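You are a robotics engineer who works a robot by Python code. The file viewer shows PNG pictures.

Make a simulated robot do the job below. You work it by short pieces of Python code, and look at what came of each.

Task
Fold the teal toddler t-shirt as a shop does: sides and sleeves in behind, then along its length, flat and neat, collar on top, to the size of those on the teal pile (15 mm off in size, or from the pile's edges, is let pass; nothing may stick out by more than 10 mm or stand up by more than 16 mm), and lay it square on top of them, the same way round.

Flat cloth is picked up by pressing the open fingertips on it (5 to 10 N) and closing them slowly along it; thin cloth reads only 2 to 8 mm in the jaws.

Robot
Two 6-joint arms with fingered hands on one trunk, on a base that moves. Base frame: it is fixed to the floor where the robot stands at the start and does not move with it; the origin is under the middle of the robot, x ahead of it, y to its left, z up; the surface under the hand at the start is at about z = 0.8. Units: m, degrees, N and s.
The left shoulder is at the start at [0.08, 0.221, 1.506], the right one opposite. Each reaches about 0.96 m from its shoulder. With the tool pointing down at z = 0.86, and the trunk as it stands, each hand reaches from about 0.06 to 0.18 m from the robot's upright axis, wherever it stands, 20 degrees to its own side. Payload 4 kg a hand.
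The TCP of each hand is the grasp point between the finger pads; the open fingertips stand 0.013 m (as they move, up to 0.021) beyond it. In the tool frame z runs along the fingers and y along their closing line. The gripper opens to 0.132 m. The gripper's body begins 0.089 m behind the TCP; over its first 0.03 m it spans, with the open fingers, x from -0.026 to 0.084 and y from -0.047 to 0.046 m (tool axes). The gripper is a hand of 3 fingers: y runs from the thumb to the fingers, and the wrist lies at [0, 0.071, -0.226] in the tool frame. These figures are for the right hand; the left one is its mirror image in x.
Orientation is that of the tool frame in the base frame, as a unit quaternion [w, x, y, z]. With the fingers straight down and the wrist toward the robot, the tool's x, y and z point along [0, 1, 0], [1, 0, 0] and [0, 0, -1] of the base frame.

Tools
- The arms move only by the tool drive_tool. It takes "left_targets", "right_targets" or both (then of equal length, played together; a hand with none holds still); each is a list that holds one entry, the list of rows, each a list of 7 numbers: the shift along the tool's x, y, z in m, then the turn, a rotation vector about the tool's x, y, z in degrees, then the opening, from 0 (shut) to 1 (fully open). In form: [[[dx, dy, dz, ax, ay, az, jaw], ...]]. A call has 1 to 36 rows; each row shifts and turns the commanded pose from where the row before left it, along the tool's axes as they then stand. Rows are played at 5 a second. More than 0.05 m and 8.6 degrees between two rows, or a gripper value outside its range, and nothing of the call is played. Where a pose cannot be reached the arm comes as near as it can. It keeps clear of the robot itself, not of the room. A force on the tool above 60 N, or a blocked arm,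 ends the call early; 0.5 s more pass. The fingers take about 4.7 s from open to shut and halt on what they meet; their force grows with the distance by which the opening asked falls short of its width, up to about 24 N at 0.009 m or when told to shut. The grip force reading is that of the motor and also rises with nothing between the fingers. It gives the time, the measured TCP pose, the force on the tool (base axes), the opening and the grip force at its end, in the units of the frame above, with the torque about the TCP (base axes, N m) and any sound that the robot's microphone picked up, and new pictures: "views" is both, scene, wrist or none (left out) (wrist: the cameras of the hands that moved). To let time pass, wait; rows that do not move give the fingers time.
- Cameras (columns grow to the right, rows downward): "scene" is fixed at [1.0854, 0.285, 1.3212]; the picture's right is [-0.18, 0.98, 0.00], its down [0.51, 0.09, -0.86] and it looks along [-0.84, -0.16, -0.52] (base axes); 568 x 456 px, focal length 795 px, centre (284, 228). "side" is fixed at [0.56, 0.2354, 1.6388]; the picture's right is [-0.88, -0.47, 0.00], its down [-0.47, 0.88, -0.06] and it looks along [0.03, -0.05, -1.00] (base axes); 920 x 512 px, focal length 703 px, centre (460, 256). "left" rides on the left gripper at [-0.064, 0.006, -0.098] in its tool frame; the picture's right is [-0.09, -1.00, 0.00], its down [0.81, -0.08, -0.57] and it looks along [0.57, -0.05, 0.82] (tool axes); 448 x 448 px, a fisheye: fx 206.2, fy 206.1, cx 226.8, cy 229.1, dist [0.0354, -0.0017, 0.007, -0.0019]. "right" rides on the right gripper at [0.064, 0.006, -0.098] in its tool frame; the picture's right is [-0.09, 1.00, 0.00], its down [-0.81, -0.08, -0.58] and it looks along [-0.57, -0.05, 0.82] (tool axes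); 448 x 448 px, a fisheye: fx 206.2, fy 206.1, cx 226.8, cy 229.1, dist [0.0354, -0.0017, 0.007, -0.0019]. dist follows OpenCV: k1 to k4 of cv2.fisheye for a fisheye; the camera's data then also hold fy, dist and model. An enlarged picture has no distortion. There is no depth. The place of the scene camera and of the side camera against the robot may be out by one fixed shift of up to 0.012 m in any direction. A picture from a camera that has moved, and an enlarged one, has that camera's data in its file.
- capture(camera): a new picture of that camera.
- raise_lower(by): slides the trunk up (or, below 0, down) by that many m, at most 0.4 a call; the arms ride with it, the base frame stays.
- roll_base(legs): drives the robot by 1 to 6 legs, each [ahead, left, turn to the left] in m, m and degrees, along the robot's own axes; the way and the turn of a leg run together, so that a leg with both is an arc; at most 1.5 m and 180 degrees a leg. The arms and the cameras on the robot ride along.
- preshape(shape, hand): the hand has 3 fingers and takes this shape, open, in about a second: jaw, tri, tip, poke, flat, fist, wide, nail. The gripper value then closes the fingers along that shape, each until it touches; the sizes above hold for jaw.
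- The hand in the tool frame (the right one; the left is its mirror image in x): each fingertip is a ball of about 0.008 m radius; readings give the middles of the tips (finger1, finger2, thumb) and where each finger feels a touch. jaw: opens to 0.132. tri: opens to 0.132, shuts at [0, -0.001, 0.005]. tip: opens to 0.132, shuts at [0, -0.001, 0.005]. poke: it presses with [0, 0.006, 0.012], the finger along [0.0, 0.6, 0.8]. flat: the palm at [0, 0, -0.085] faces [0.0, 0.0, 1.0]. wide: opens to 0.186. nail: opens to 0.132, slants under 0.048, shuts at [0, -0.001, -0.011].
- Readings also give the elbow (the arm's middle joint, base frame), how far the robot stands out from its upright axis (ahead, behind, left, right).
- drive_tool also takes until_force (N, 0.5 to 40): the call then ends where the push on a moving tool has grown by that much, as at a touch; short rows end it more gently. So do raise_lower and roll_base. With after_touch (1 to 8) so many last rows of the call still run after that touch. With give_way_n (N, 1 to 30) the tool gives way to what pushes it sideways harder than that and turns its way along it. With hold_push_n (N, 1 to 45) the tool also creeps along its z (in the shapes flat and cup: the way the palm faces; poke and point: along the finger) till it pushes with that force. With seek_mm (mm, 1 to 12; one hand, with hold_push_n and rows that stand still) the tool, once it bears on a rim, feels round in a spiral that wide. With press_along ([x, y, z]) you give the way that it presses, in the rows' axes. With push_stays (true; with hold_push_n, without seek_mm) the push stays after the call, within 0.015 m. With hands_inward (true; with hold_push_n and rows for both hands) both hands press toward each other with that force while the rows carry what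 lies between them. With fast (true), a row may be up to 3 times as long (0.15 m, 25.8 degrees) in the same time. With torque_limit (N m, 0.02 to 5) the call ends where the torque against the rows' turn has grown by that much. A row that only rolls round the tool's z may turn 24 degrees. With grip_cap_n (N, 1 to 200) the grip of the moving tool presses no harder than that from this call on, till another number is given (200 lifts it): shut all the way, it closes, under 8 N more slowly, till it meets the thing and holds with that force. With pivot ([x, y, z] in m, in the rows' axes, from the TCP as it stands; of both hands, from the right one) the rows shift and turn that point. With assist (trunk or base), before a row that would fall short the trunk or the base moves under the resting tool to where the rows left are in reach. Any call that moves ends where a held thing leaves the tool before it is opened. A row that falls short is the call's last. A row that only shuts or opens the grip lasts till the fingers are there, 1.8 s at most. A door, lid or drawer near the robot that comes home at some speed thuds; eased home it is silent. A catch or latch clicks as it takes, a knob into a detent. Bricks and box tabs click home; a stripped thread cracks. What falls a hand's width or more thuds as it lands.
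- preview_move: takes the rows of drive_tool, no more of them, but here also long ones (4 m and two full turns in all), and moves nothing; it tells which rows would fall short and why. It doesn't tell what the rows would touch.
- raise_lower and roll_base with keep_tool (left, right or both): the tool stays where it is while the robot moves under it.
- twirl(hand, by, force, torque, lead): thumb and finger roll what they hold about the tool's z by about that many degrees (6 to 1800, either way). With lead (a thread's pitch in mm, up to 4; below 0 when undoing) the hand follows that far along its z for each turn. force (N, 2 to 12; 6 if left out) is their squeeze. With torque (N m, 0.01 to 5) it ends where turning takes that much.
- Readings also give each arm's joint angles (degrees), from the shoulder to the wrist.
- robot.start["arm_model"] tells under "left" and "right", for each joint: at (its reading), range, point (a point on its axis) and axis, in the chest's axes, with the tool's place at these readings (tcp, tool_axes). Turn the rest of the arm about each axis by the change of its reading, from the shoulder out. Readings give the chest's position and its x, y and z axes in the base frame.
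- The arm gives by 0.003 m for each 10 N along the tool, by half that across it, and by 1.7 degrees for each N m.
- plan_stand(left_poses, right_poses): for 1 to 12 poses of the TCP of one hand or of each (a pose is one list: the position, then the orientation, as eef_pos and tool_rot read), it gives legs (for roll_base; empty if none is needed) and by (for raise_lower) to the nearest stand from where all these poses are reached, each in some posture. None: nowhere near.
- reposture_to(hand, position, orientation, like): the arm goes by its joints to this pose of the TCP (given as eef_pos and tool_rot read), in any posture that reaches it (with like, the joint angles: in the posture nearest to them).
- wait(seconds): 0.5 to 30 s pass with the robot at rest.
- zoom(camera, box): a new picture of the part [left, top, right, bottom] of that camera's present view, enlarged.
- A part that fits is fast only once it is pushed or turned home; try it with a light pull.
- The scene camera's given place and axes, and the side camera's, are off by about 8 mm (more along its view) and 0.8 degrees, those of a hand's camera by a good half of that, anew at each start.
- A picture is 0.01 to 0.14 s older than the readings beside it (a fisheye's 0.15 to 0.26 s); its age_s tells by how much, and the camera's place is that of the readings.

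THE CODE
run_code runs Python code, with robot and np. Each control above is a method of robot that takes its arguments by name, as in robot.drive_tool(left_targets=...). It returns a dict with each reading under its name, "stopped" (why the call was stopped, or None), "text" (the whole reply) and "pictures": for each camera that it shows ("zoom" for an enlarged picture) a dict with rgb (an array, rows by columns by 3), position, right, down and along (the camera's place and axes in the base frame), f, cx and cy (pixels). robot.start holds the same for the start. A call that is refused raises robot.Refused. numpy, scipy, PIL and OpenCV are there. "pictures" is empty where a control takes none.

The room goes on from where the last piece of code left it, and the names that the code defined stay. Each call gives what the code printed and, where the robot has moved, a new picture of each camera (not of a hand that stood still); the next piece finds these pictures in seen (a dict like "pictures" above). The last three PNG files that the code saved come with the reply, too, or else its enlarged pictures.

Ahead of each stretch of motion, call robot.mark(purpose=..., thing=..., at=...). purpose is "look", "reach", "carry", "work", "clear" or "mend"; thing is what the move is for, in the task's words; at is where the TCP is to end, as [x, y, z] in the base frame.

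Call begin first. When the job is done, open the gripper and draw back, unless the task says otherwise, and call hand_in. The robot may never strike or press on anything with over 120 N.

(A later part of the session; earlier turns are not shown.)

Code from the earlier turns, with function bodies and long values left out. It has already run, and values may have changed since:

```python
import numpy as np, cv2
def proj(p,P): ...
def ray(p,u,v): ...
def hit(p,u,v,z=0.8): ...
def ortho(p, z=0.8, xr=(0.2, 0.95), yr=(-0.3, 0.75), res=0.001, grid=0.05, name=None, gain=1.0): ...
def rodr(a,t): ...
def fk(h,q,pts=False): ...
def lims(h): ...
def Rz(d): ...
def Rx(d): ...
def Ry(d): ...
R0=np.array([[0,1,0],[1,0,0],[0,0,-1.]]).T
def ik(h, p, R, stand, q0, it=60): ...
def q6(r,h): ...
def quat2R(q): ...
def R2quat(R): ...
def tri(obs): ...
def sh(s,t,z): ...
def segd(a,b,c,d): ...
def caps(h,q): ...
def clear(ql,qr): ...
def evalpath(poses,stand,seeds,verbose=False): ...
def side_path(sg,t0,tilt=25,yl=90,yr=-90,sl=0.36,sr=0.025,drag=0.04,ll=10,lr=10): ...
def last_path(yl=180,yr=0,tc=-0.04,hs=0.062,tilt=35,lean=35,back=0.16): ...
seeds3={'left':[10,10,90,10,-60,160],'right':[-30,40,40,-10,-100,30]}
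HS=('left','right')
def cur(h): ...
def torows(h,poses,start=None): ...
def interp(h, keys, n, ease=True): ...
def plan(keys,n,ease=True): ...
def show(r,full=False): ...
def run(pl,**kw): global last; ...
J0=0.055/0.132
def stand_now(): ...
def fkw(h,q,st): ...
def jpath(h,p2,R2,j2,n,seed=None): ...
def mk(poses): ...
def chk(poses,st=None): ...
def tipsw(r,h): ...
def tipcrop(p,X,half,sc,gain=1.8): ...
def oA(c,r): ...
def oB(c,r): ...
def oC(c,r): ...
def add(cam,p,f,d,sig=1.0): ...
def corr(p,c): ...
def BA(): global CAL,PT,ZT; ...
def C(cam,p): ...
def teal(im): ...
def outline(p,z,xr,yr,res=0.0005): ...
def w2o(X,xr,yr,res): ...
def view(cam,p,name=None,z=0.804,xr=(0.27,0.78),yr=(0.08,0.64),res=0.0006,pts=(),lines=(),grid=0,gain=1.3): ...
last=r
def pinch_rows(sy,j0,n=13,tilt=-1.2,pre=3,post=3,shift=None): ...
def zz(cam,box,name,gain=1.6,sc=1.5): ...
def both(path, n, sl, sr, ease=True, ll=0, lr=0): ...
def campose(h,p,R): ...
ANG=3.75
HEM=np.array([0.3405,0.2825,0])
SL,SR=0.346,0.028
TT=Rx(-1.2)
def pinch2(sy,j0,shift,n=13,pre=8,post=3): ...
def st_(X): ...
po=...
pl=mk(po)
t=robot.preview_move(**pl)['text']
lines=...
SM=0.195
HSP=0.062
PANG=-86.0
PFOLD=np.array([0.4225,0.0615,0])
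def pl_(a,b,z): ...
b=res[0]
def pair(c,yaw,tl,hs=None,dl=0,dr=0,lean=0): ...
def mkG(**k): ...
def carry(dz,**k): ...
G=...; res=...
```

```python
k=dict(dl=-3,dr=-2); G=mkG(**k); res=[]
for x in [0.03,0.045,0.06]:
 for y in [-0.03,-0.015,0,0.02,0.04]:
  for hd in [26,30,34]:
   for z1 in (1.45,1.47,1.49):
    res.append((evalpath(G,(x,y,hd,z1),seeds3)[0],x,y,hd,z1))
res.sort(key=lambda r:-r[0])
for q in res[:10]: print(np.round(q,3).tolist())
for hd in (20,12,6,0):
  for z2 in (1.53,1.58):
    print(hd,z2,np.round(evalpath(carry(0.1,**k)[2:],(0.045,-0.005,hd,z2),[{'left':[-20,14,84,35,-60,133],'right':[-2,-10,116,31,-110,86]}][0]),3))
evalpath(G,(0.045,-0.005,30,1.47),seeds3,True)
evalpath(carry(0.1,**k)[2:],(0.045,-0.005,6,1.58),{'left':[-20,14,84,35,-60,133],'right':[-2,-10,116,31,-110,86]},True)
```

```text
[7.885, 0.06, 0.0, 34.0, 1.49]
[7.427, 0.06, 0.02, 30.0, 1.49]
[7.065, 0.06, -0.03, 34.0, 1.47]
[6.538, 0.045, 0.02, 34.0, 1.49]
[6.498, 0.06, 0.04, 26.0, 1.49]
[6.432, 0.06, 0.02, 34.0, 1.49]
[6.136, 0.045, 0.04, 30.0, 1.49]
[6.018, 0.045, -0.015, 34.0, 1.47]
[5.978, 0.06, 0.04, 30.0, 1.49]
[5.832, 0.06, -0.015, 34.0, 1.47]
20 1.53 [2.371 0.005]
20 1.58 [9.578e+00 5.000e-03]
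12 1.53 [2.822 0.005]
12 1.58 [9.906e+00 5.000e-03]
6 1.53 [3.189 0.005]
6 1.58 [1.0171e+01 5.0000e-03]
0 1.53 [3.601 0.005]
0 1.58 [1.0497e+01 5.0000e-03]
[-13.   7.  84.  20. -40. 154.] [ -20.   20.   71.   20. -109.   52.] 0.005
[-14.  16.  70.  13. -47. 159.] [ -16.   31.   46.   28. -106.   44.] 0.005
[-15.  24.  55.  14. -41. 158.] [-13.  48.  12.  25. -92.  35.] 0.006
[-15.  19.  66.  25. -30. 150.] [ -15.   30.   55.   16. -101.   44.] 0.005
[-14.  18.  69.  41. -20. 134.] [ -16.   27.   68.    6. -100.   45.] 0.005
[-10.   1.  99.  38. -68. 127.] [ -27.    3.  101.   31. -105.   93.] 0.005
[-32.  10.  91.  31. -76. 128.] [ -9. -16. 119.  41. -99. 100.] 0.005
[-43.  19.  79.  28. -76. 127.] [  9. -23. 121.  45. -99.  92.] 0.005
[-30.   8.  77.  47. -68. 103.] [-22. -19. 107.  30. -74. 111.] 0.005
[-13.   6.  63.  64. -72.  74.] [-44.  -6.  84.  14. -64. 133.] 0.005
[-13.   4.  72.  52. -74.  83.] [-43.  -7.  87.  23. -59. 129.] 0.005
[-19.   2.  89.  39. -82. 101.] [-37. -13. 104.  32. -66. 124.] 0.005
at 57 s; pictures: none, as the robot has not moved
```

```python
def leg_to(x,y,hd):
    x0,y0,h0=last['robot x, y, heading']; th=np.radians(hd-h0); v=Rz(-(h0+(hd-h0)/2))@np.array([x-x0,y-y0,0])
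    if abs(th)>1e-3: v*=(th/2)/np.sin(th/2)
    return [float(v[0]),float(v[1]),float(hd-h0)]
print(evalpath(G,(0.05,0.02,30,1.48),seeds3,True))
lg=leg_to(0.05,0.022,30); print(lg)
robot.mark(purpose='reach',thing='teal toddler t-shirt, middle fold line',at=[float(v) for v in sh(SM,HSP,0.82)])
r=robot.roll_base(legs=[lg]); last=r; print(r['text'][:200]); show(r)
if r['stopped'] is None:
    r=robot.raise_lower(by=0.10); last=r; show(r); print(r['stands out'])
```

```text
[-16.   5.  85.  17. -38. 158.] [ -18.   17.   75.   20. -109.   50.] 0.005
[-17.  14.  70.  11. -45. 163.] [ -14.   27.   51.   27. -108.   44.] 0.005
[-18.  22.  56.  12. -39. 162.] [-11.  37.  30.  25. -99.  37.] 0.005
[-17.  17.  66.  21. -28. 154.] [ -13.   26.   60.   15. -103.   42.] 0.005
[-17.  16.  69.  37. -18. 139.] [ -14.   23.   72.    6. -100.   43.] 0.005
(np.float64(5.929144417437854), np.float64(0.005279307032268619))
[-0.0302026530015554, -0.3221299497428539, 39.7]
clock: 59.4
left_eef_pos: [0.5402, 0.4663, 0.9255]
left_tool_rot: [-0.001, -0.371, 0.929, -0.002]
left_contact_force: [-0.5, 0.7, 0.6]
left_torque: [-0.06, -0.08, 0.02]
left_gripper_width: 0.0538
left
t 59.4 stopped None
left [0.5402, 0.4663, 0.9255] F [-0.5, 0.7, 0.6] w 0.0538 g 0.0 q [-1.2, 29.5, 0.0, 80.5, 38.9, -96.2, 114.0] tips [[-0.0118, 0.0344, 0.0051], [0.0118, 0.0348, 0.0052], [-0.0001, -0.036, 0.0041]]
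right [0.3061, 0.2443, 0.9252] F [-0.3, 0.1, 0.1] w 0.0543 g 0.2 q [-38.6, -0.2, 0.0, 122.1, 36.1, -100.1, 128.8] tips [[0.0122, 0.0359, 0.0053], [-0.012, 0.0359, 0.0059], [0.0, -0.0362, 0.0039]]
base [0.0491, 0.0211, 29.8] chest [0.049, 0.022, 1.3783]
t 61.1 stopped None
left [0.5398, 0.4668, 1.0249] F [-0.5, 0.9, 0.6] w 0.0538 g 0.1 q [-1.2, 29.5, 0.0, 80.4, 38.9, -96.2, 114.0] tips [[-0.0118, 0.0344, 0.0051], [0.0118, 0.0348, 0.0052], [-0.0001, -0.036, 0.0041]]
right [0.3058, 0.2445, 1.0245] F [-0.6, -0.1, -0.1] w 0.0543 g 0.0 q [-38.6, -0.3, 0.0, 122.0, 36.1, -100.0, 128.7] tips [[0.0122, 0.0359, 0.0053], [-0.012, 0.0359, 0.0059], [0.0, -0.0362, 0.0039]]
base [0.0491, 0.0211, 29.8] chest [0.0487, 0.0228, 1.4784]
[0.74, 0.29, 0.3, 0.32]
at 61 s; pictures: scene, right, left, side
```

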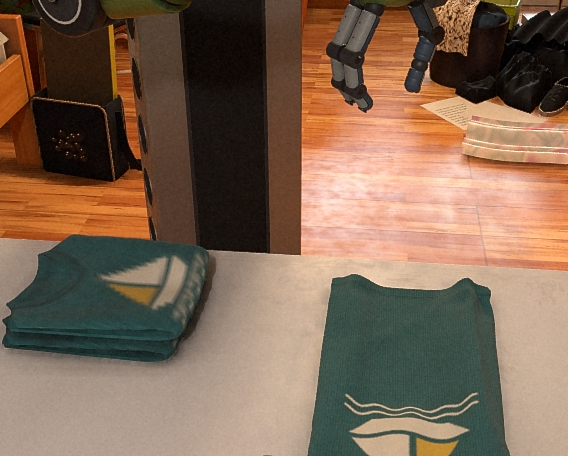

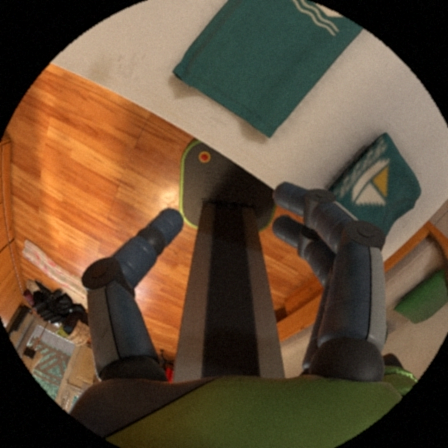

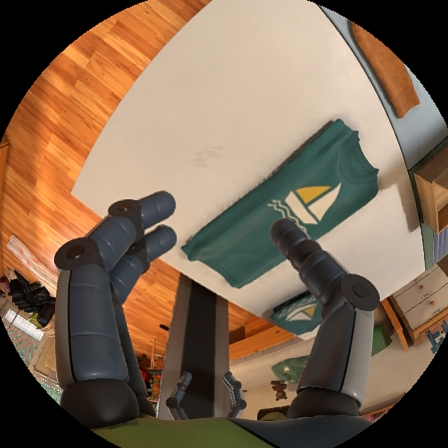

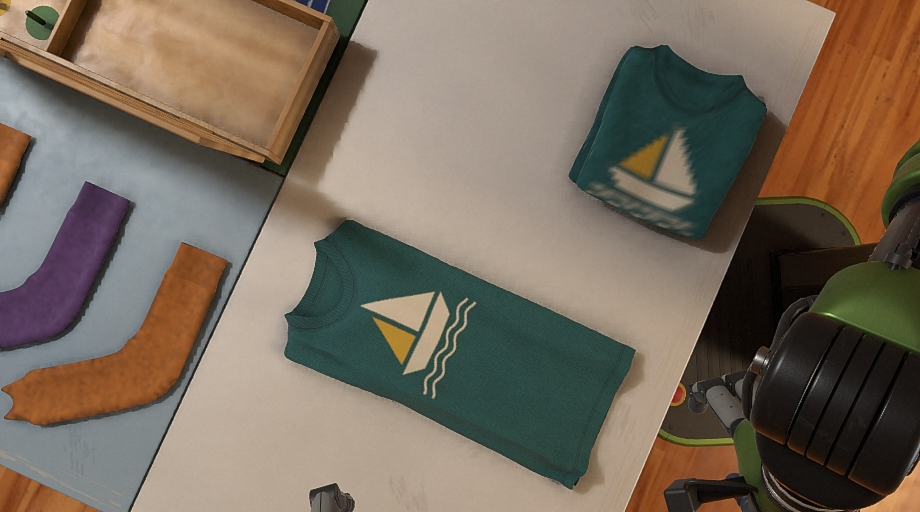

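```python
V6=dict(seen); V6['sz']=robot.zoom(camera='side',box=[270,200,660,500])['pictures']['zoom']; V6['cz']=zz('scene',[290,250,540,456],'b.png',2.0,1.6)
O=outline(C('side',V6['sz']),0.812,(0.30,0.78),(0.16,0.44)); Q=(O-HEM[:2])@Rz(ANG)[:2,:2]
print(Q.min(0),Q.max(0))
for s_ in np.arange(0.02,0.38,0.04):
    m=np.abs(Q[:,0]-s_)<0.002; print('%.2f %.4f %.4f w %.4f'%(s_,Q[m,1].min(),Q[m,1].max(),np.ptp(Q[m,1])))
view('side',V6['sz'],'a.png',xr=(0.30,0.78),yr=(0.16,0.44),res=0.0005,gain=1.7,z=0.812,lines=lines)
J3=0.07/0.132
pg=pair(sh(SM,0,0.875),ANG,14,**k)
po={'left':jpath('left',*pg['left'],J3,14,seed=[-16,5,85,17,-38,158]),'right':jpath('right',*pg['right'],J3,14,seed=[-18,17,75,20,-109,50])}
pl=mk(po); print(evalpath(*chk(po)))
for h in HS: print(np.round([p[0] for p in po[h]],3)[::2])
print(robot.preview_move(**pl)['text'])
```

```text
[ 0.00275442 -0.08685402] [0.39390947 0.0913779 ]
0.02 -0.0826 0.0910 w 0.1736
0.06 -0.0837 0.0904 w 0.1741
0.10 -0.0843 0.0877 w 0.1721
0.14 -0.0850 0.0861 w 0.1711
0.18 -0.0846 0.0843 w 0.1689
0.22 -0.0852 0.0814 w 0.1666
0.26 -0.0858 0.0841 w 0.1699
0.30 -0.0867 0.0866 w 0.1733
0.34 -0.0860 0.0880 w 0.1740
left goal q [-16.   5.  85.  17. -39. 158.] err 0.0000
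right goal q [ -18.   17.   76.   20. -110.   50.] err 0.0000
left max step 0.018 m 4.6 deg min z 0.875
right max step 0.026 m 4.6 deg min z 0.875
(np.float64(4.939005180651094), np.float64(0.005289846159788673))
[[0.541 0.462 1.016]
 [0.542 0.447 0.992]
 [0.543 0.429 0.963]
 [0.542 0.409 0.934]
 [0.539 0.391 0.909]
 [0.536 0.374 0.89 ]
 [0.532 0.362 0.879]]
[[0.319 0.247 1.017]
 [0.355 0.254 0.996]
 [0.399 0.258 0.97 ]
 [0.444 0.258 0.943]
 [0.484 0.254 0.918]
 [0.514 0.246 0.896]
 [0.533 0.237 0.88 ]]
every row is in reach
left fingertips at the last pose, as now bent (base frame): [[0.498, 0.369, 0.862], [0.499, 0.345, 0.861], [0.567, 0.358, 0.88]]
right fingertips at the last pose, as now bent (base frame): [[0.574, 0.247, 0.879], [0.575, 0.223, 0.878], [0.504, 0.233, 0.863]]
at 61 s; pictures: scene, side, b.png, a.png
```

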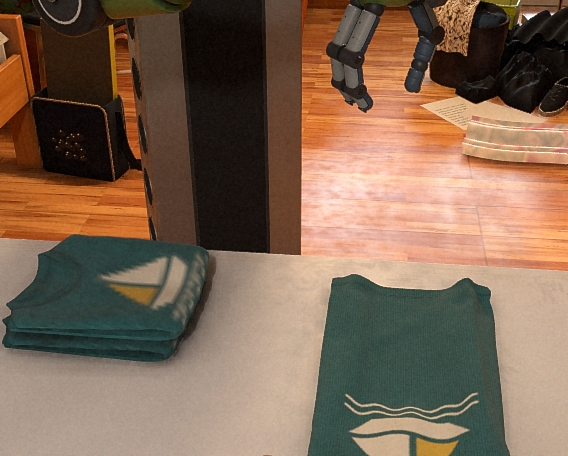

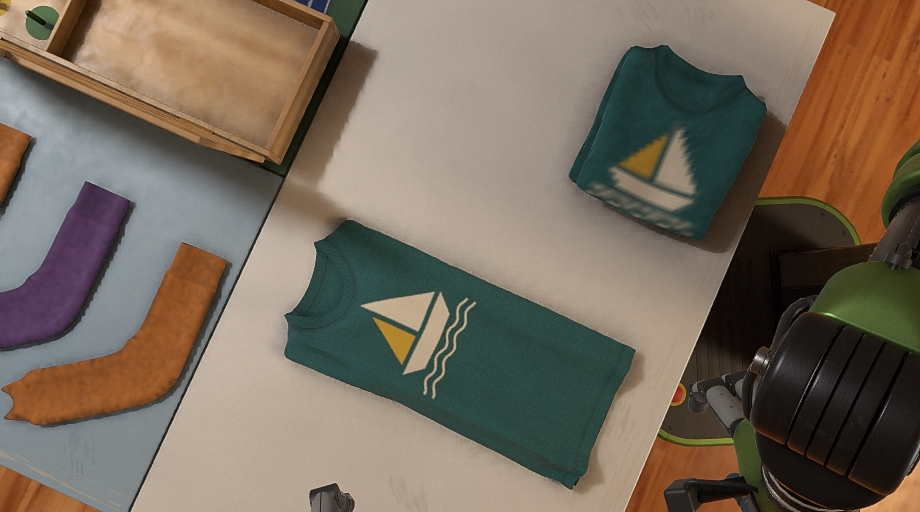

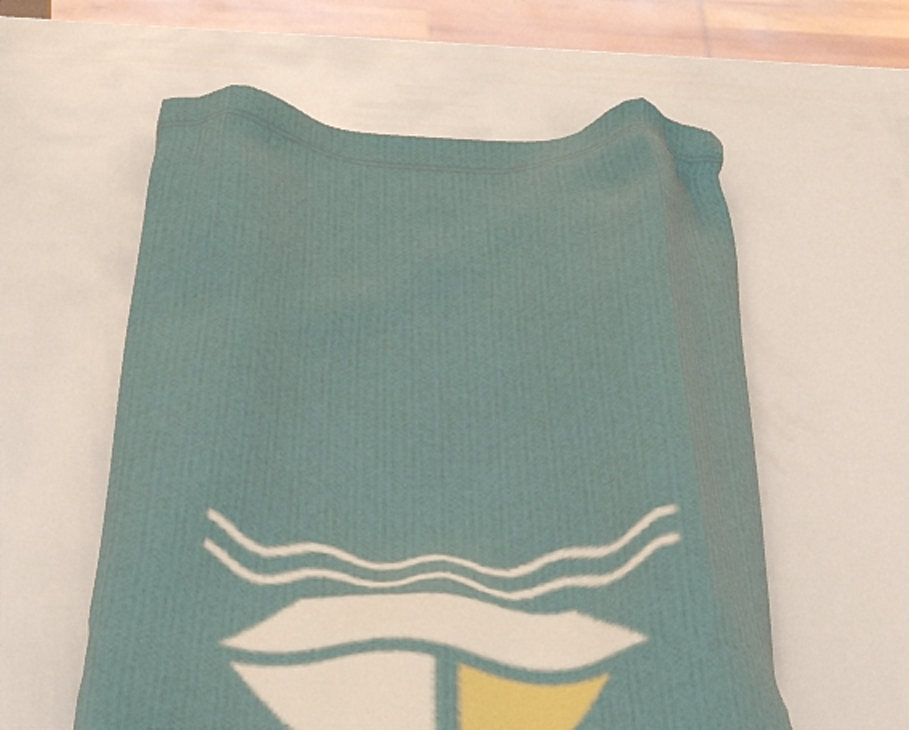

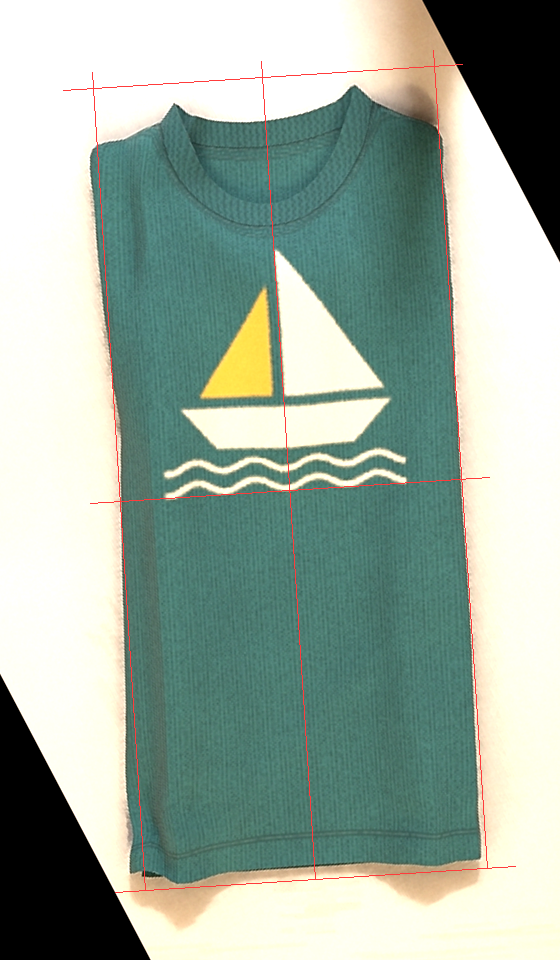

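```python
pc=C('scene',V6['cz']); ps=C('side',V6['sz'])
def oD(c,r,z=0.812): return np.array([0.78-r*0.0005,0.44-c*0.0005,z])
for nm,(u,v),(c,r_) in [('hem R corner',(163,100),(481,858)),('hem R bump',(240,86),(440,865)),('hem mid',(450,140),(315,869)),('hem L bump',(640,98),(176,882)),('hem L corner',(720,140),(131,872)),('waveUR',(206,541),(405,481)),('waveUL',(679,538),(166,496)),('hullR',(220,645),(391,398)),('hullL',(647,637),(182,410)),('hull bR',(303,600),(356,441)),('hull bL',(575,612),(216,450)),('sail corner',(435,657),(284,396))]:
    X,e=tri([(pc,u/1.6,v/1.6),(ps,*proj(ps,oD(c,r_)))]); print(nm,st_(X),np.round(e,4))
```

```text
hem R corner [ 0.0054 -0.0831  0.8135] [0.0003 0.0003]
hem R bump [ 0.005  -0.0607  0.8203] [0.0021 0.0021]
hem mid [0.0025 0.0045 0.8024] [0.0041 0.0041]
hem L bump [0.0065 0.0663 0.8256] [0.001 0.001]
hem L corner [0.0099 0.091  0.8139] [0.0002 0.0002]
waveUR [ 0.1955 -0.0584  0.8057] [0.0005 0.0005]
waveUL [0.1961 0.0609 0.8193] [0.0002 0.0002]
hullR [ 0.2375 -0.0535  0.811 ] [0.0001 0.0001]
hullL [0.2379 0.0492 0.8253] [0.0001 0.0001]
hull bR [ 0.2172 -0.034   0.8085] [0.0007 0.0007]
hull bL [0.2172 0.0349 0.8116] [0.0005 0.0005]
sail corner [ 0.2418 -0.0009  0.817 ] [0.0002 0.0002]
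at 61 s; pictures: none, as the robot has not moved
```

```python
SM=0.192
def pair(c,yaw,tl,hs=None,dl=-3,dr=-2,lean=0):
    hs=HSP if hs is None else hs; F=Rz(yaw); c=np.array(c,float)
    return {'left':(c+F@[0,hs,0],F@Ry(-tl)@Rx(lean)@Rz(180+dl)@R0@TT),'right':(c+F@[0,-hs,0],F@Ry(-tl)@Rx(lean)@Rz(dr)@R0@TT)}
pg=pair(sh(SM,-0.001,0.838),ANG,0)
po={'left':jpath('left',*pg['left'],J3,17,seed=[-16,5,85,17,-38,158]),'right':jpath('right',*pg['right'],J3,17,seed=[-18,17,75,20,-109,50])}
pl=mk(po); print(evalpath(*chk(po)))
for h in HS: print(np.round([p[0] for p in po[h]],3)[-6:])
t=robot.preview_move(**pl)['text']; print(t)
if 'every row' in t:
    robot.mark(purpose='reach',thing='teal toddler t-shirt, middle fold line',at=[float(v) for v in sh(SM,HSP,0.818)])
    r=run(pl,views='both'); show(r)
    for h in HS: print(h,st_(cur(h)[0]),[st_(X) for X in tipsw(r,h)])
```

```text
left goal q [-17.  15.  71.  10. -48. 164.] err 0.0000
right goal q [ -14.   25.   56.   27. -110.   45.] err 0.0000
left max step 0.016 m 3.8 deg min z 0.838
right max step 0.024 m 3.8 deg min z 0.838
(np.float64(5.405456811414439), np.float64(0.004249813681532415))
[[0.533 0.383 0.879]
 [0.532 0.377 0.868]
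 [0.531 0.37  0.859]
 [0.53  0.365 0.85 ]
 [0.529 0.36  0.843]
 [0.528 0.356 0.838]]
[[0.503 0.256 0.873]
 [0.514 0.251 0.863]
 [0.522 0.246 0.854]
 [0.528 0.241 0.848]
 [0.533 0.236 0.842]
 [0.536 0.232 0.838]]
every row is in reach
left fingertips at the last pose, as now bent (base frame): [[0.493, 0.368, 0.833], [0.494, 0.344, 0.833], [0.564, 0.357, 0.833]]
right fingertips at the last pose, as now bent (base frame): [[0.571, 0.246, 0.834], [0.572, 0.222, 0.833], [0.5, 0.232, 0.834]]
t 65.0 stopped None
left [0.5281, 0.3561, 0.8381] F [-0.9, 0.8, 0.4] w 0.0686 g 0.0 q [-17.3, 13.7, 0.0, 73.2, 10.1, -48.9, 163.9] tips [[-0.0127, 0.0422, 0.0049], [0.0117, 0.0414, 0.0048], [-0.0001, -0.0436, 0.0036]]
right [0.5366, 0.2323, 0.8383] F [-0.2, -0.1, 0.3] w 0.0683 g 0.0 q [-14.1, 24.0, 0.0, 58.2, 27.0, -110.4, 45.4] tips [[0.0123, 0.0422, 0.0051], [-0.012, 0.042, 0.0051], [-0.0007, -0.0426, 0.0042]]
base [0.0491, 0.0211, 29.8] chest [0.0498, 0.0229, 1.4781]
left [0.192  0.0612 0.8381] [array([0.1505, 0.0761, 0.8339]), array([0.15  , 0.0517, 0.834 ]), array([0.2355, 0.0589, 0.8338])]
right [ 0.1924 -0.0629  0.8383] [array([ 0.2351, -0.0522,  0.8341]), array([ 0.234 , -0.0765,  0.834 ]), array([ 0.1499, -0.062 ,  0.8332])]
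at 65 s; pictures: scene, right, left, side
```

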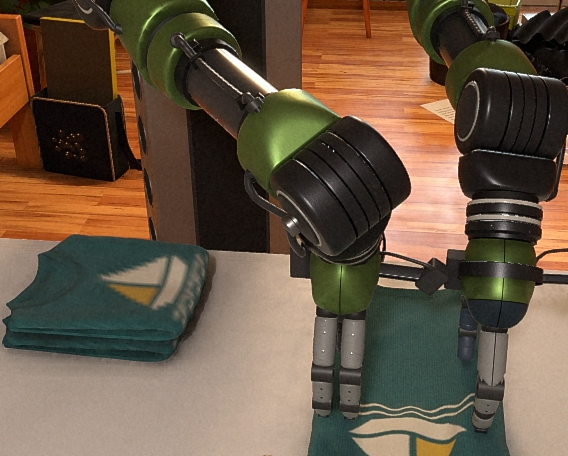

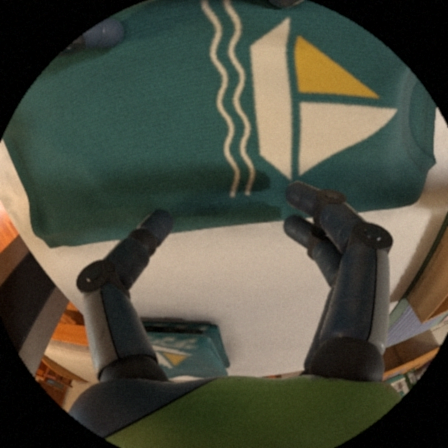

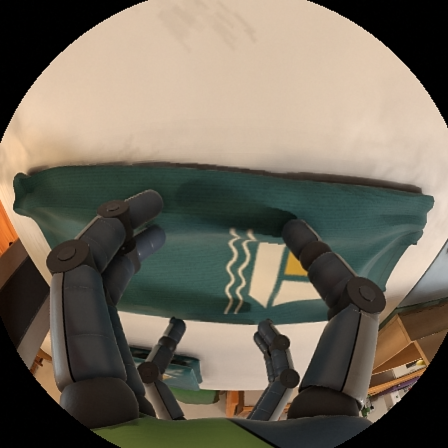

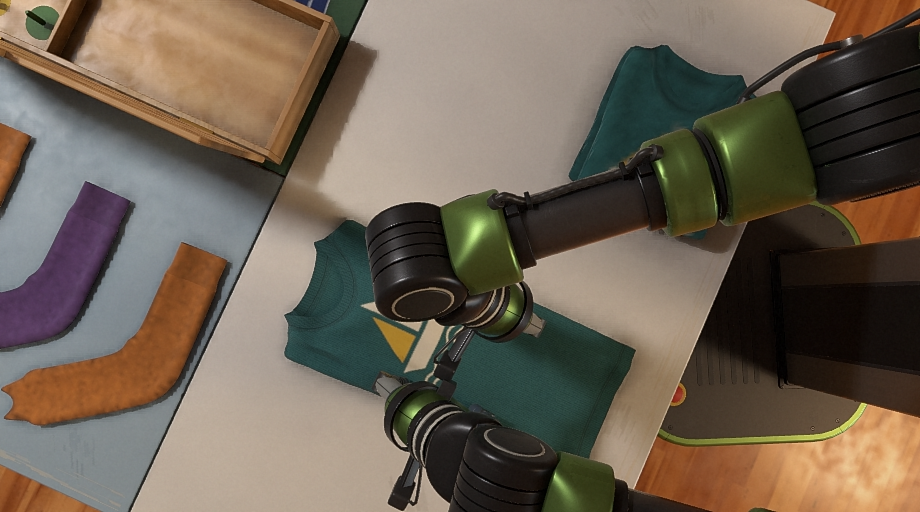

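```python
rows=[[0,0,0.003,0,0,0,J3]]*3+[[0,0,0,0,0,0,J3]]*8
print(robot.preview_move(left_targets=[[[0,0,0.022,0,0,0,J3],[0,-0.036,0,0,0,0,0]]],right_targets=[[[0,0,0.022,0,0,0,J3],[0,0.036,0,0,0,0,0]]])['text'])
robot.mark(purpose='reach',thing='teal toddler t-shirt, press on the middle fold line',at=[float(v) for v in sh(SM,HSP,0.817)])
r=run({'left_targets':[rows],'right_targets':[rows]},hold_push_n=9,views='both'); show(r)
for h in HS: print(h,r[h+'_torque'],st_(cur(h)[0]),[st_(X) for X in tipsw(r,h)])
zz('scene',[300,230,540,456],'a.png',2,1.6)
```

```text
every row is in reach
left fingertips at the last pose, as now bent (base frame): [[0.522, 0.368, 0.811], [0.522, 0.344, 0.811], [0.608, 0.357, 0.81]]
right fingertips at the last pose, as now bent (base frame): [[0.615, 0.247, 0.813], [0.616, 0.223, 0.813], [0.53, 0.232, 0.812]]
t 70.5 stopped None
left [0.5294, 0.3562, 0.818] F [-1.7, 0.3, 8.3] w 0.0694 g 0.1 q [-17.2, 14.7, 0.0, 68.2, 11.0, -44.6, 162.7] tips [[-0.0116, 0.0427, 0.0058], [0.0117, 0.0414, 0.0048], [-0.0001, -0.0436, 0.0036]]
right [0.5369, 0.2326, 0.817] F [0.1, -0.7, 9.8] w 0.0692 g 0.0 q [-13.9, 26.1, 0.0, 51.0, 26.4, -106.1, 42.9] tips [[0.0116, 0.0429, 0.0061], [-0.0121, 0.0432, 0.0047], [-0.0007, -0.0426, 0.0042]]
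base [0.0491, 0.0211, 29.8] chest [0.0478, 0.0217, 1.4782]
left [-0.11, -0.18, -0.01] [0.1933 0.0612 0.818 ] [array([0.1512, 0.0751, 0.8127]), array([0.1513, 0.0517, 0.8137]), array([0.2368, 0.0589, 0.8139])]
right [0.0, 0.26, 0.03] [ 0.1927 -0.0626  0.817 ] [array([ 0.2361, -0.0525,  0.8115]), array([ 0.2355, -0.0762,  0.8128]), array([ 0.1502, -0.0618,  0.8122])]
at 71 s; pictures: scene, right, left, side, a.png
```

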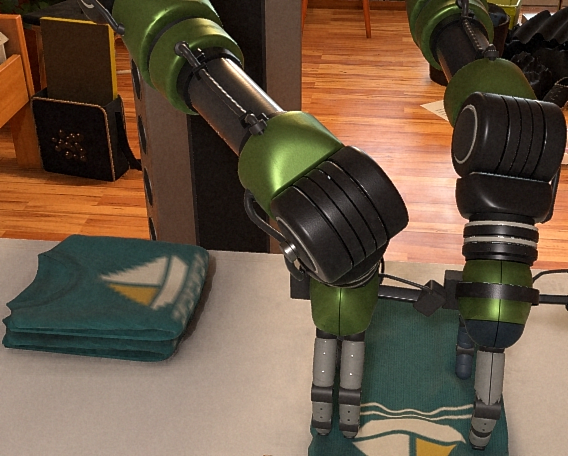

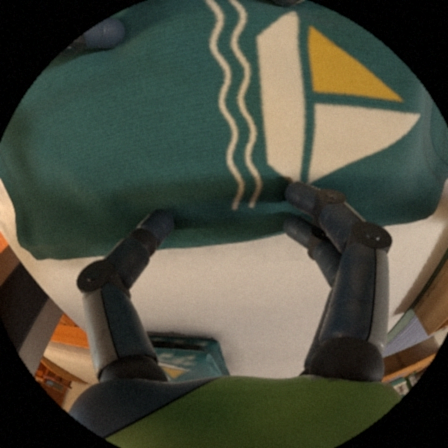

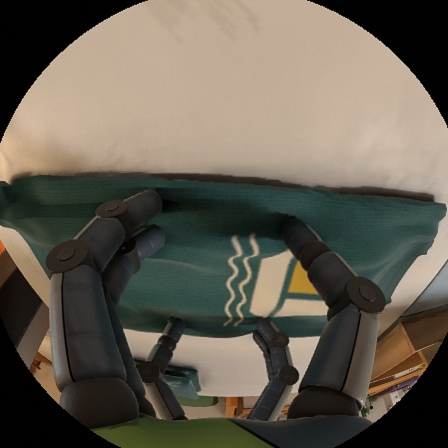

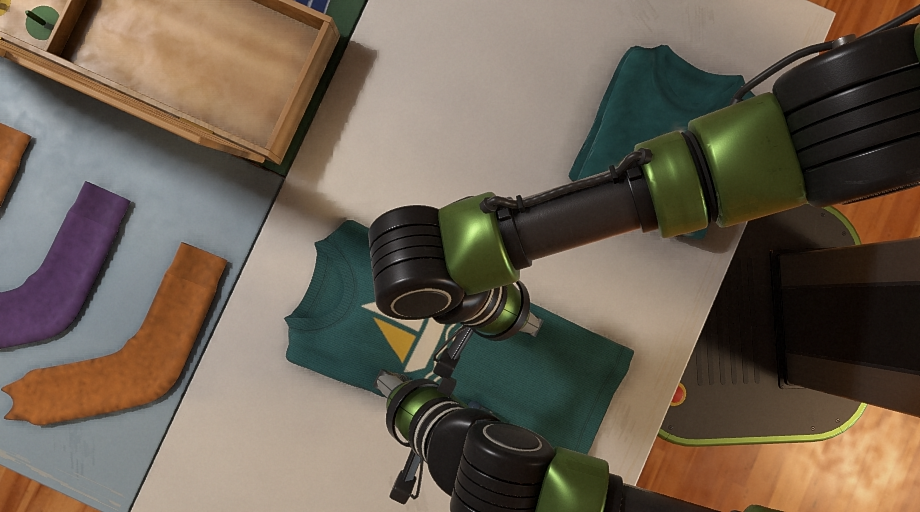

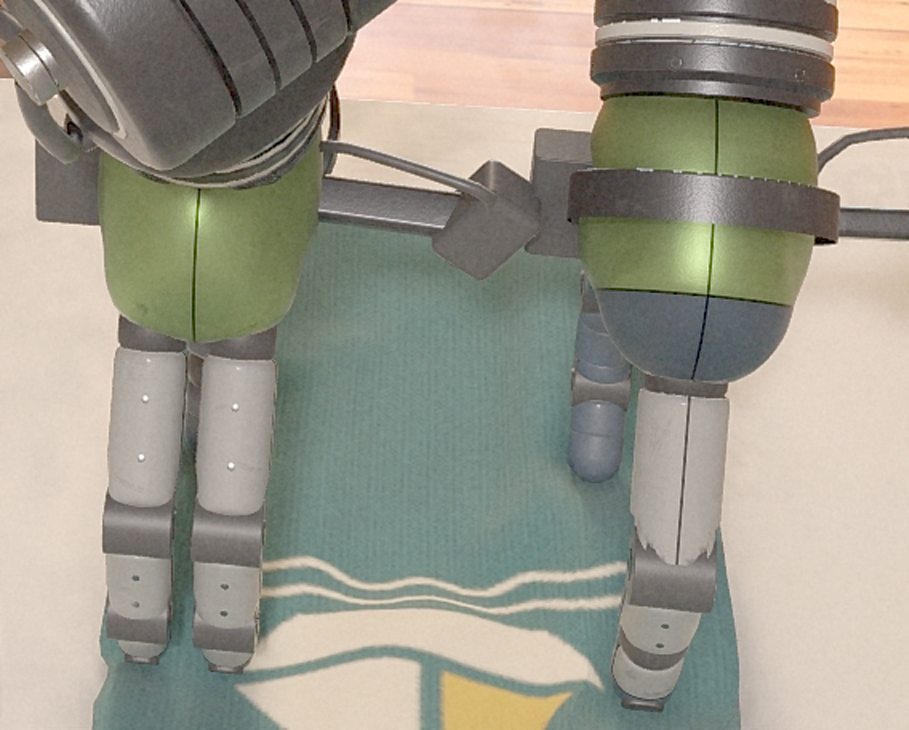

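```python
robot.mark(purpose='work',thing='teal toddler t-shirt, pinch up the middle fold line',at=[float(v) for v in sh(SM+0.034,HSP,0.815)])
r=run({'left_targets':[pinch2(-1,J3,0.034,n=16,pre=1)],'right_targets':[pinch2(1,J3,0.034,n=16,pre=1)]},hold_push_n=9,views='both'); show(r)
for h in HS: print(h,r[h+'_torque'],st_(cur(h)[0]))
zz('right',[130,90,330,290],'a.png',2.2,1.6);zz('left',[120,130,340,350],'b.png',2.2,1.6);zz('scene',[300,280,540,456],'c.png',2,1.6)
```

```text
t 74.8 stopped None
left [0.5615, 0.3564, 0.815] F [-3.9, 0.5, 9.2] w 0.0179 g 24.5 q [-18.1, 21.1, 0.0, 58.5, 10.7, -41.6, 163.0] tips [[-0.0118, 0.0129, 0.0025], [0.0113, 0.0137, 0.0038], [-0.0007, -0.0096, -0.0007]]
right [0.5704, 0.2347, 0.8144] F [-2.5, -0.7, 9.7] w 0.0168 g 23.5 q [-11.7, 32.7, 0.0, 39.4, 24.6, -102.3, 38.6] tips [[0.0126, 0.0113, 0.0025], [-0.0121, 0.0122, 0.0026], [0.0, -0.0106, 0.002]]
base [0.0491, 0.0211, 29.8] chest [0.0475, 0.0218, 1.4782]
left [-0.05, -0.1, -0.01] [0.2254 0.0593 0.815 ]
right [-0.05, -0.08, 0.02] [ 0.2263 -0.0627  0.8144]
at 75 s; pictures: scene, right, left, side, a.png, b.png, c.png
```

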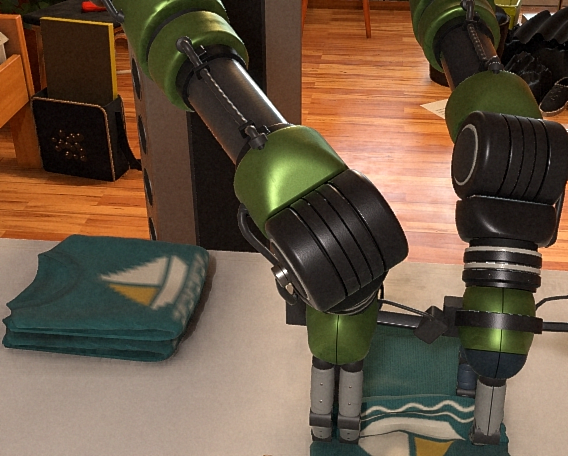

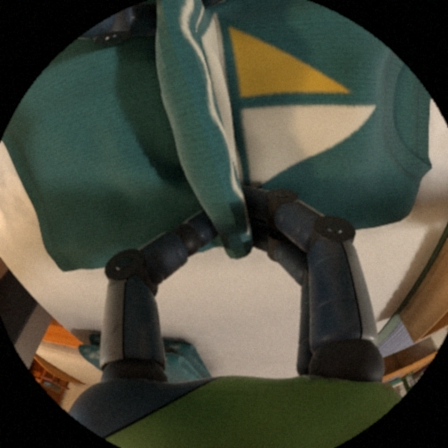

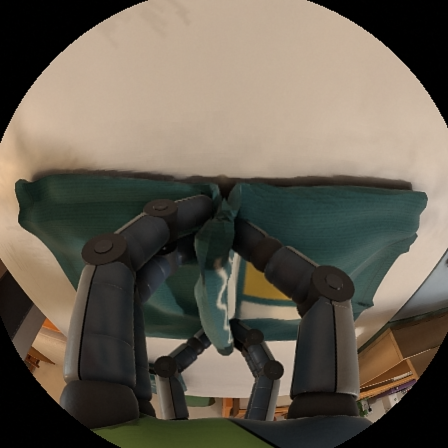

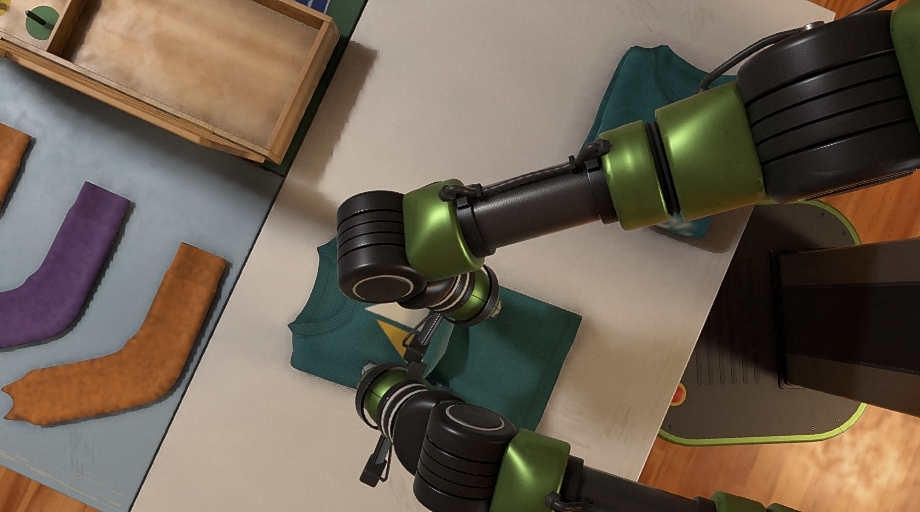

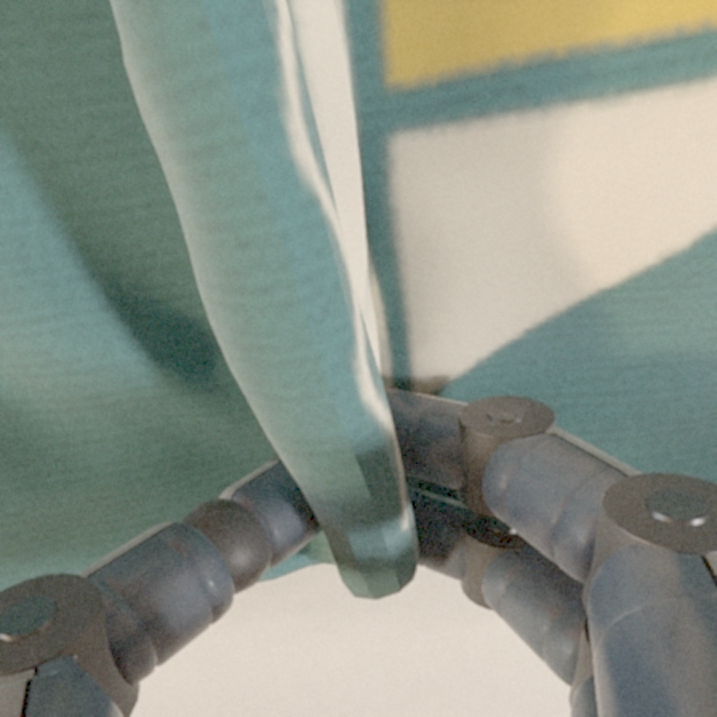

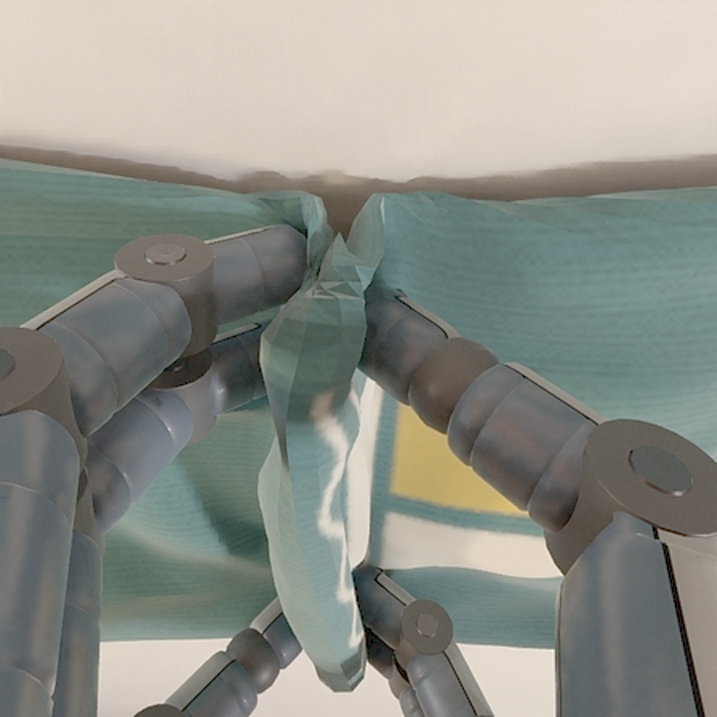

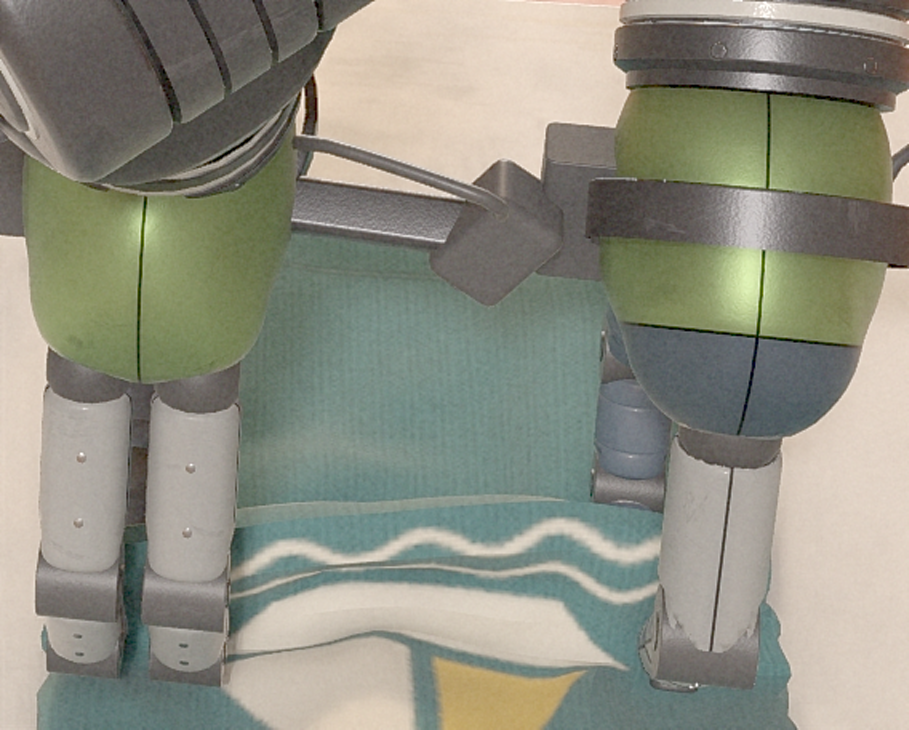

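```python
HSP=0.0625
def pairpath(keys,n,ease=True):
    return {h:interp(h,[(p[h][0],p[h][1],j) for p,j in keys],n,ease) for h in HS}
po=pairpath([(pair(sh(SM+0.06,-0.0015,0.845),ANG,9),0),(pair(sh(SM+0.093,-0.0015,0.88),ANG,19),0),(pair(sh(SM+0.125,-0.0015,0.92),ANG,29),0)],13)
pl=mk(po); print(evalpath(*chk(po))); t=robot.preview_move(**pl)['text']; print(t)
if 'every row' in t:
    robot.mark(purpose='work',thing='teal toddler t-shirt, fold it along its length',at=[float(v) for v in sh(SM+0.125,HSP,1.02)])
    r=run(pl,views='both'); show(r)
```

```text
left max step 0.014 m 2.9 deg min z 0.819
right max step 0.014 m 2.9 deg min z 0.818
(np.float64(9.784455022684881), np.float64(0.004335448873112168))
every row is in reach
left fingertips at the last pose, as now bent (base frame): [[0.642, 0.377, 0.907], [0.642, 0.353, 0.906], [0.661, 0.365, 0.92]]
right fingertips at the last pose, as now bent (base frame): [[0.672, 0.251, 0.919], [0.674, 0.227, 0.92], [0.653, 0.239, 0.91]]
t 78.3 stopped None
left [0.6525, 0.3647, 0.916] F [-2.2, 1.0, -0.7] w 0.0157 g 23.8 q [-17.7, 17.2, 0.0, 71.2, 25.8, -22.9, 150.4] tips [[-0.0119, 0.0123, 0.0029], [0.0119, 0.0134, 0.003], [-0.0004, -0.0105, 0.0006]]
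right [0.6613, 0.2388, 0.9167] F [0.1, -0.9, -1.8] w 0.0134 g 23.6 q [-13.7, 23.2, 0.0, 73.3, 7.0, -103.3, 42.7] tips [[0.0118, 0.012, 0.0038], [-0.0117, 0.013, 0.0051], [-0.0005, -0.0094, 0.0018]]
base [0.0491, 0.0211, 29.8] chest [0.05, 0.0228, 1.4781]
at 78 s; pictures: scene, right, left, side
```

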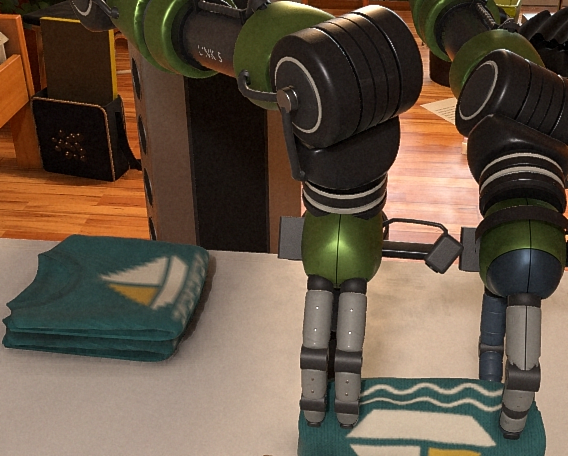

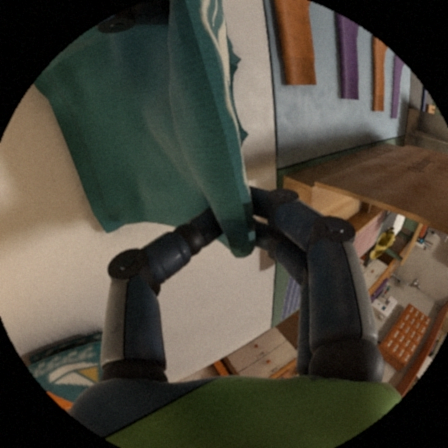

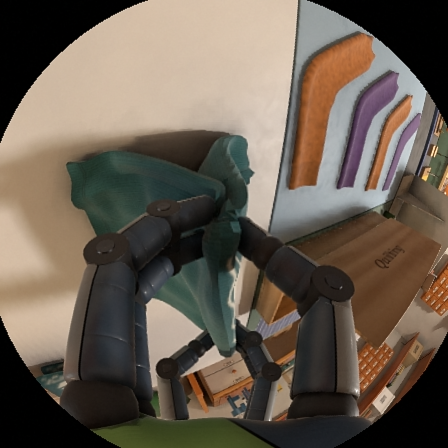

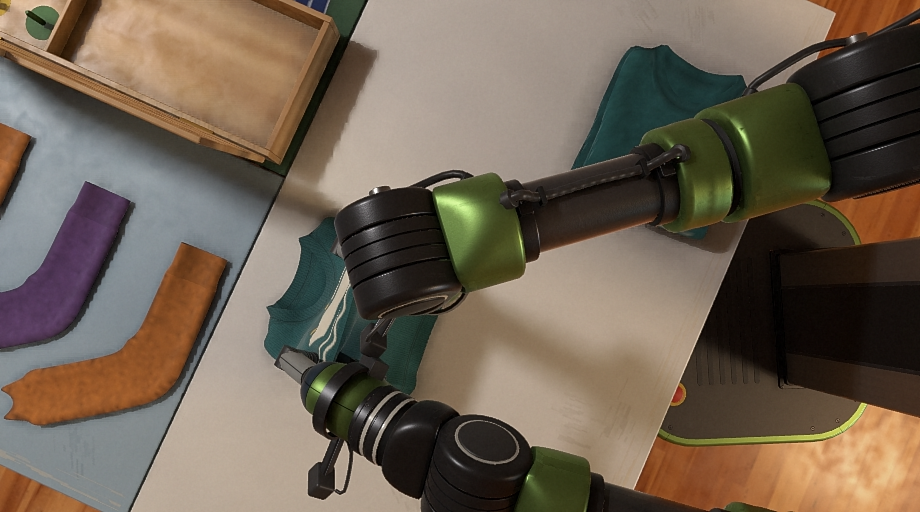

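```python
r=robot.raise_lower(by=0.103); last=r; show(r)
V7={c:robot.capture(camera=c)['pictures'][c] for c in ('left','right','scene','side')}
zz('left',[90,90,330,370],'a.png',2.2,1.8);zz('scene',[270,200,568,456],'b.png',2,1.6);zz('side',[240,200,480,440],'c.png',2.2,1.2)
```

```text
t 80.4 stopped None
left [0.6537, 0.3646, 1.0184] F [-1.8, 1.4, -0.4] w 0.0154 g 24.3 q [-17.8, 17.3, 0.0, 71.0, 25.9, -22.8, 150.4] tips [[-0.0119, 0.0123, 0.0029], [0.0119, 0.0134, 0.003], [0.0005, -0.0097, 0.0015]]
right [0.6622, 0.2389, 1.019] F [0.4, 0.2, -2.2] w 0.0134 g 23.9 q [-13.7, 23.2, 0.0, 73.1, 7.1, -103.2, 42.7] tips [[0.0118, 0.012, 0.0038], [-0.0117, 0.013, 0.0051], [-0.0005, -0.0094, 0.0018]]
base [0.0491, 0.0211, 29.8] chest [0.0507, 0.0232, 1.5811]
at 81 s; pictures: scene, right, left, side, a.png, b.png, c.png
```

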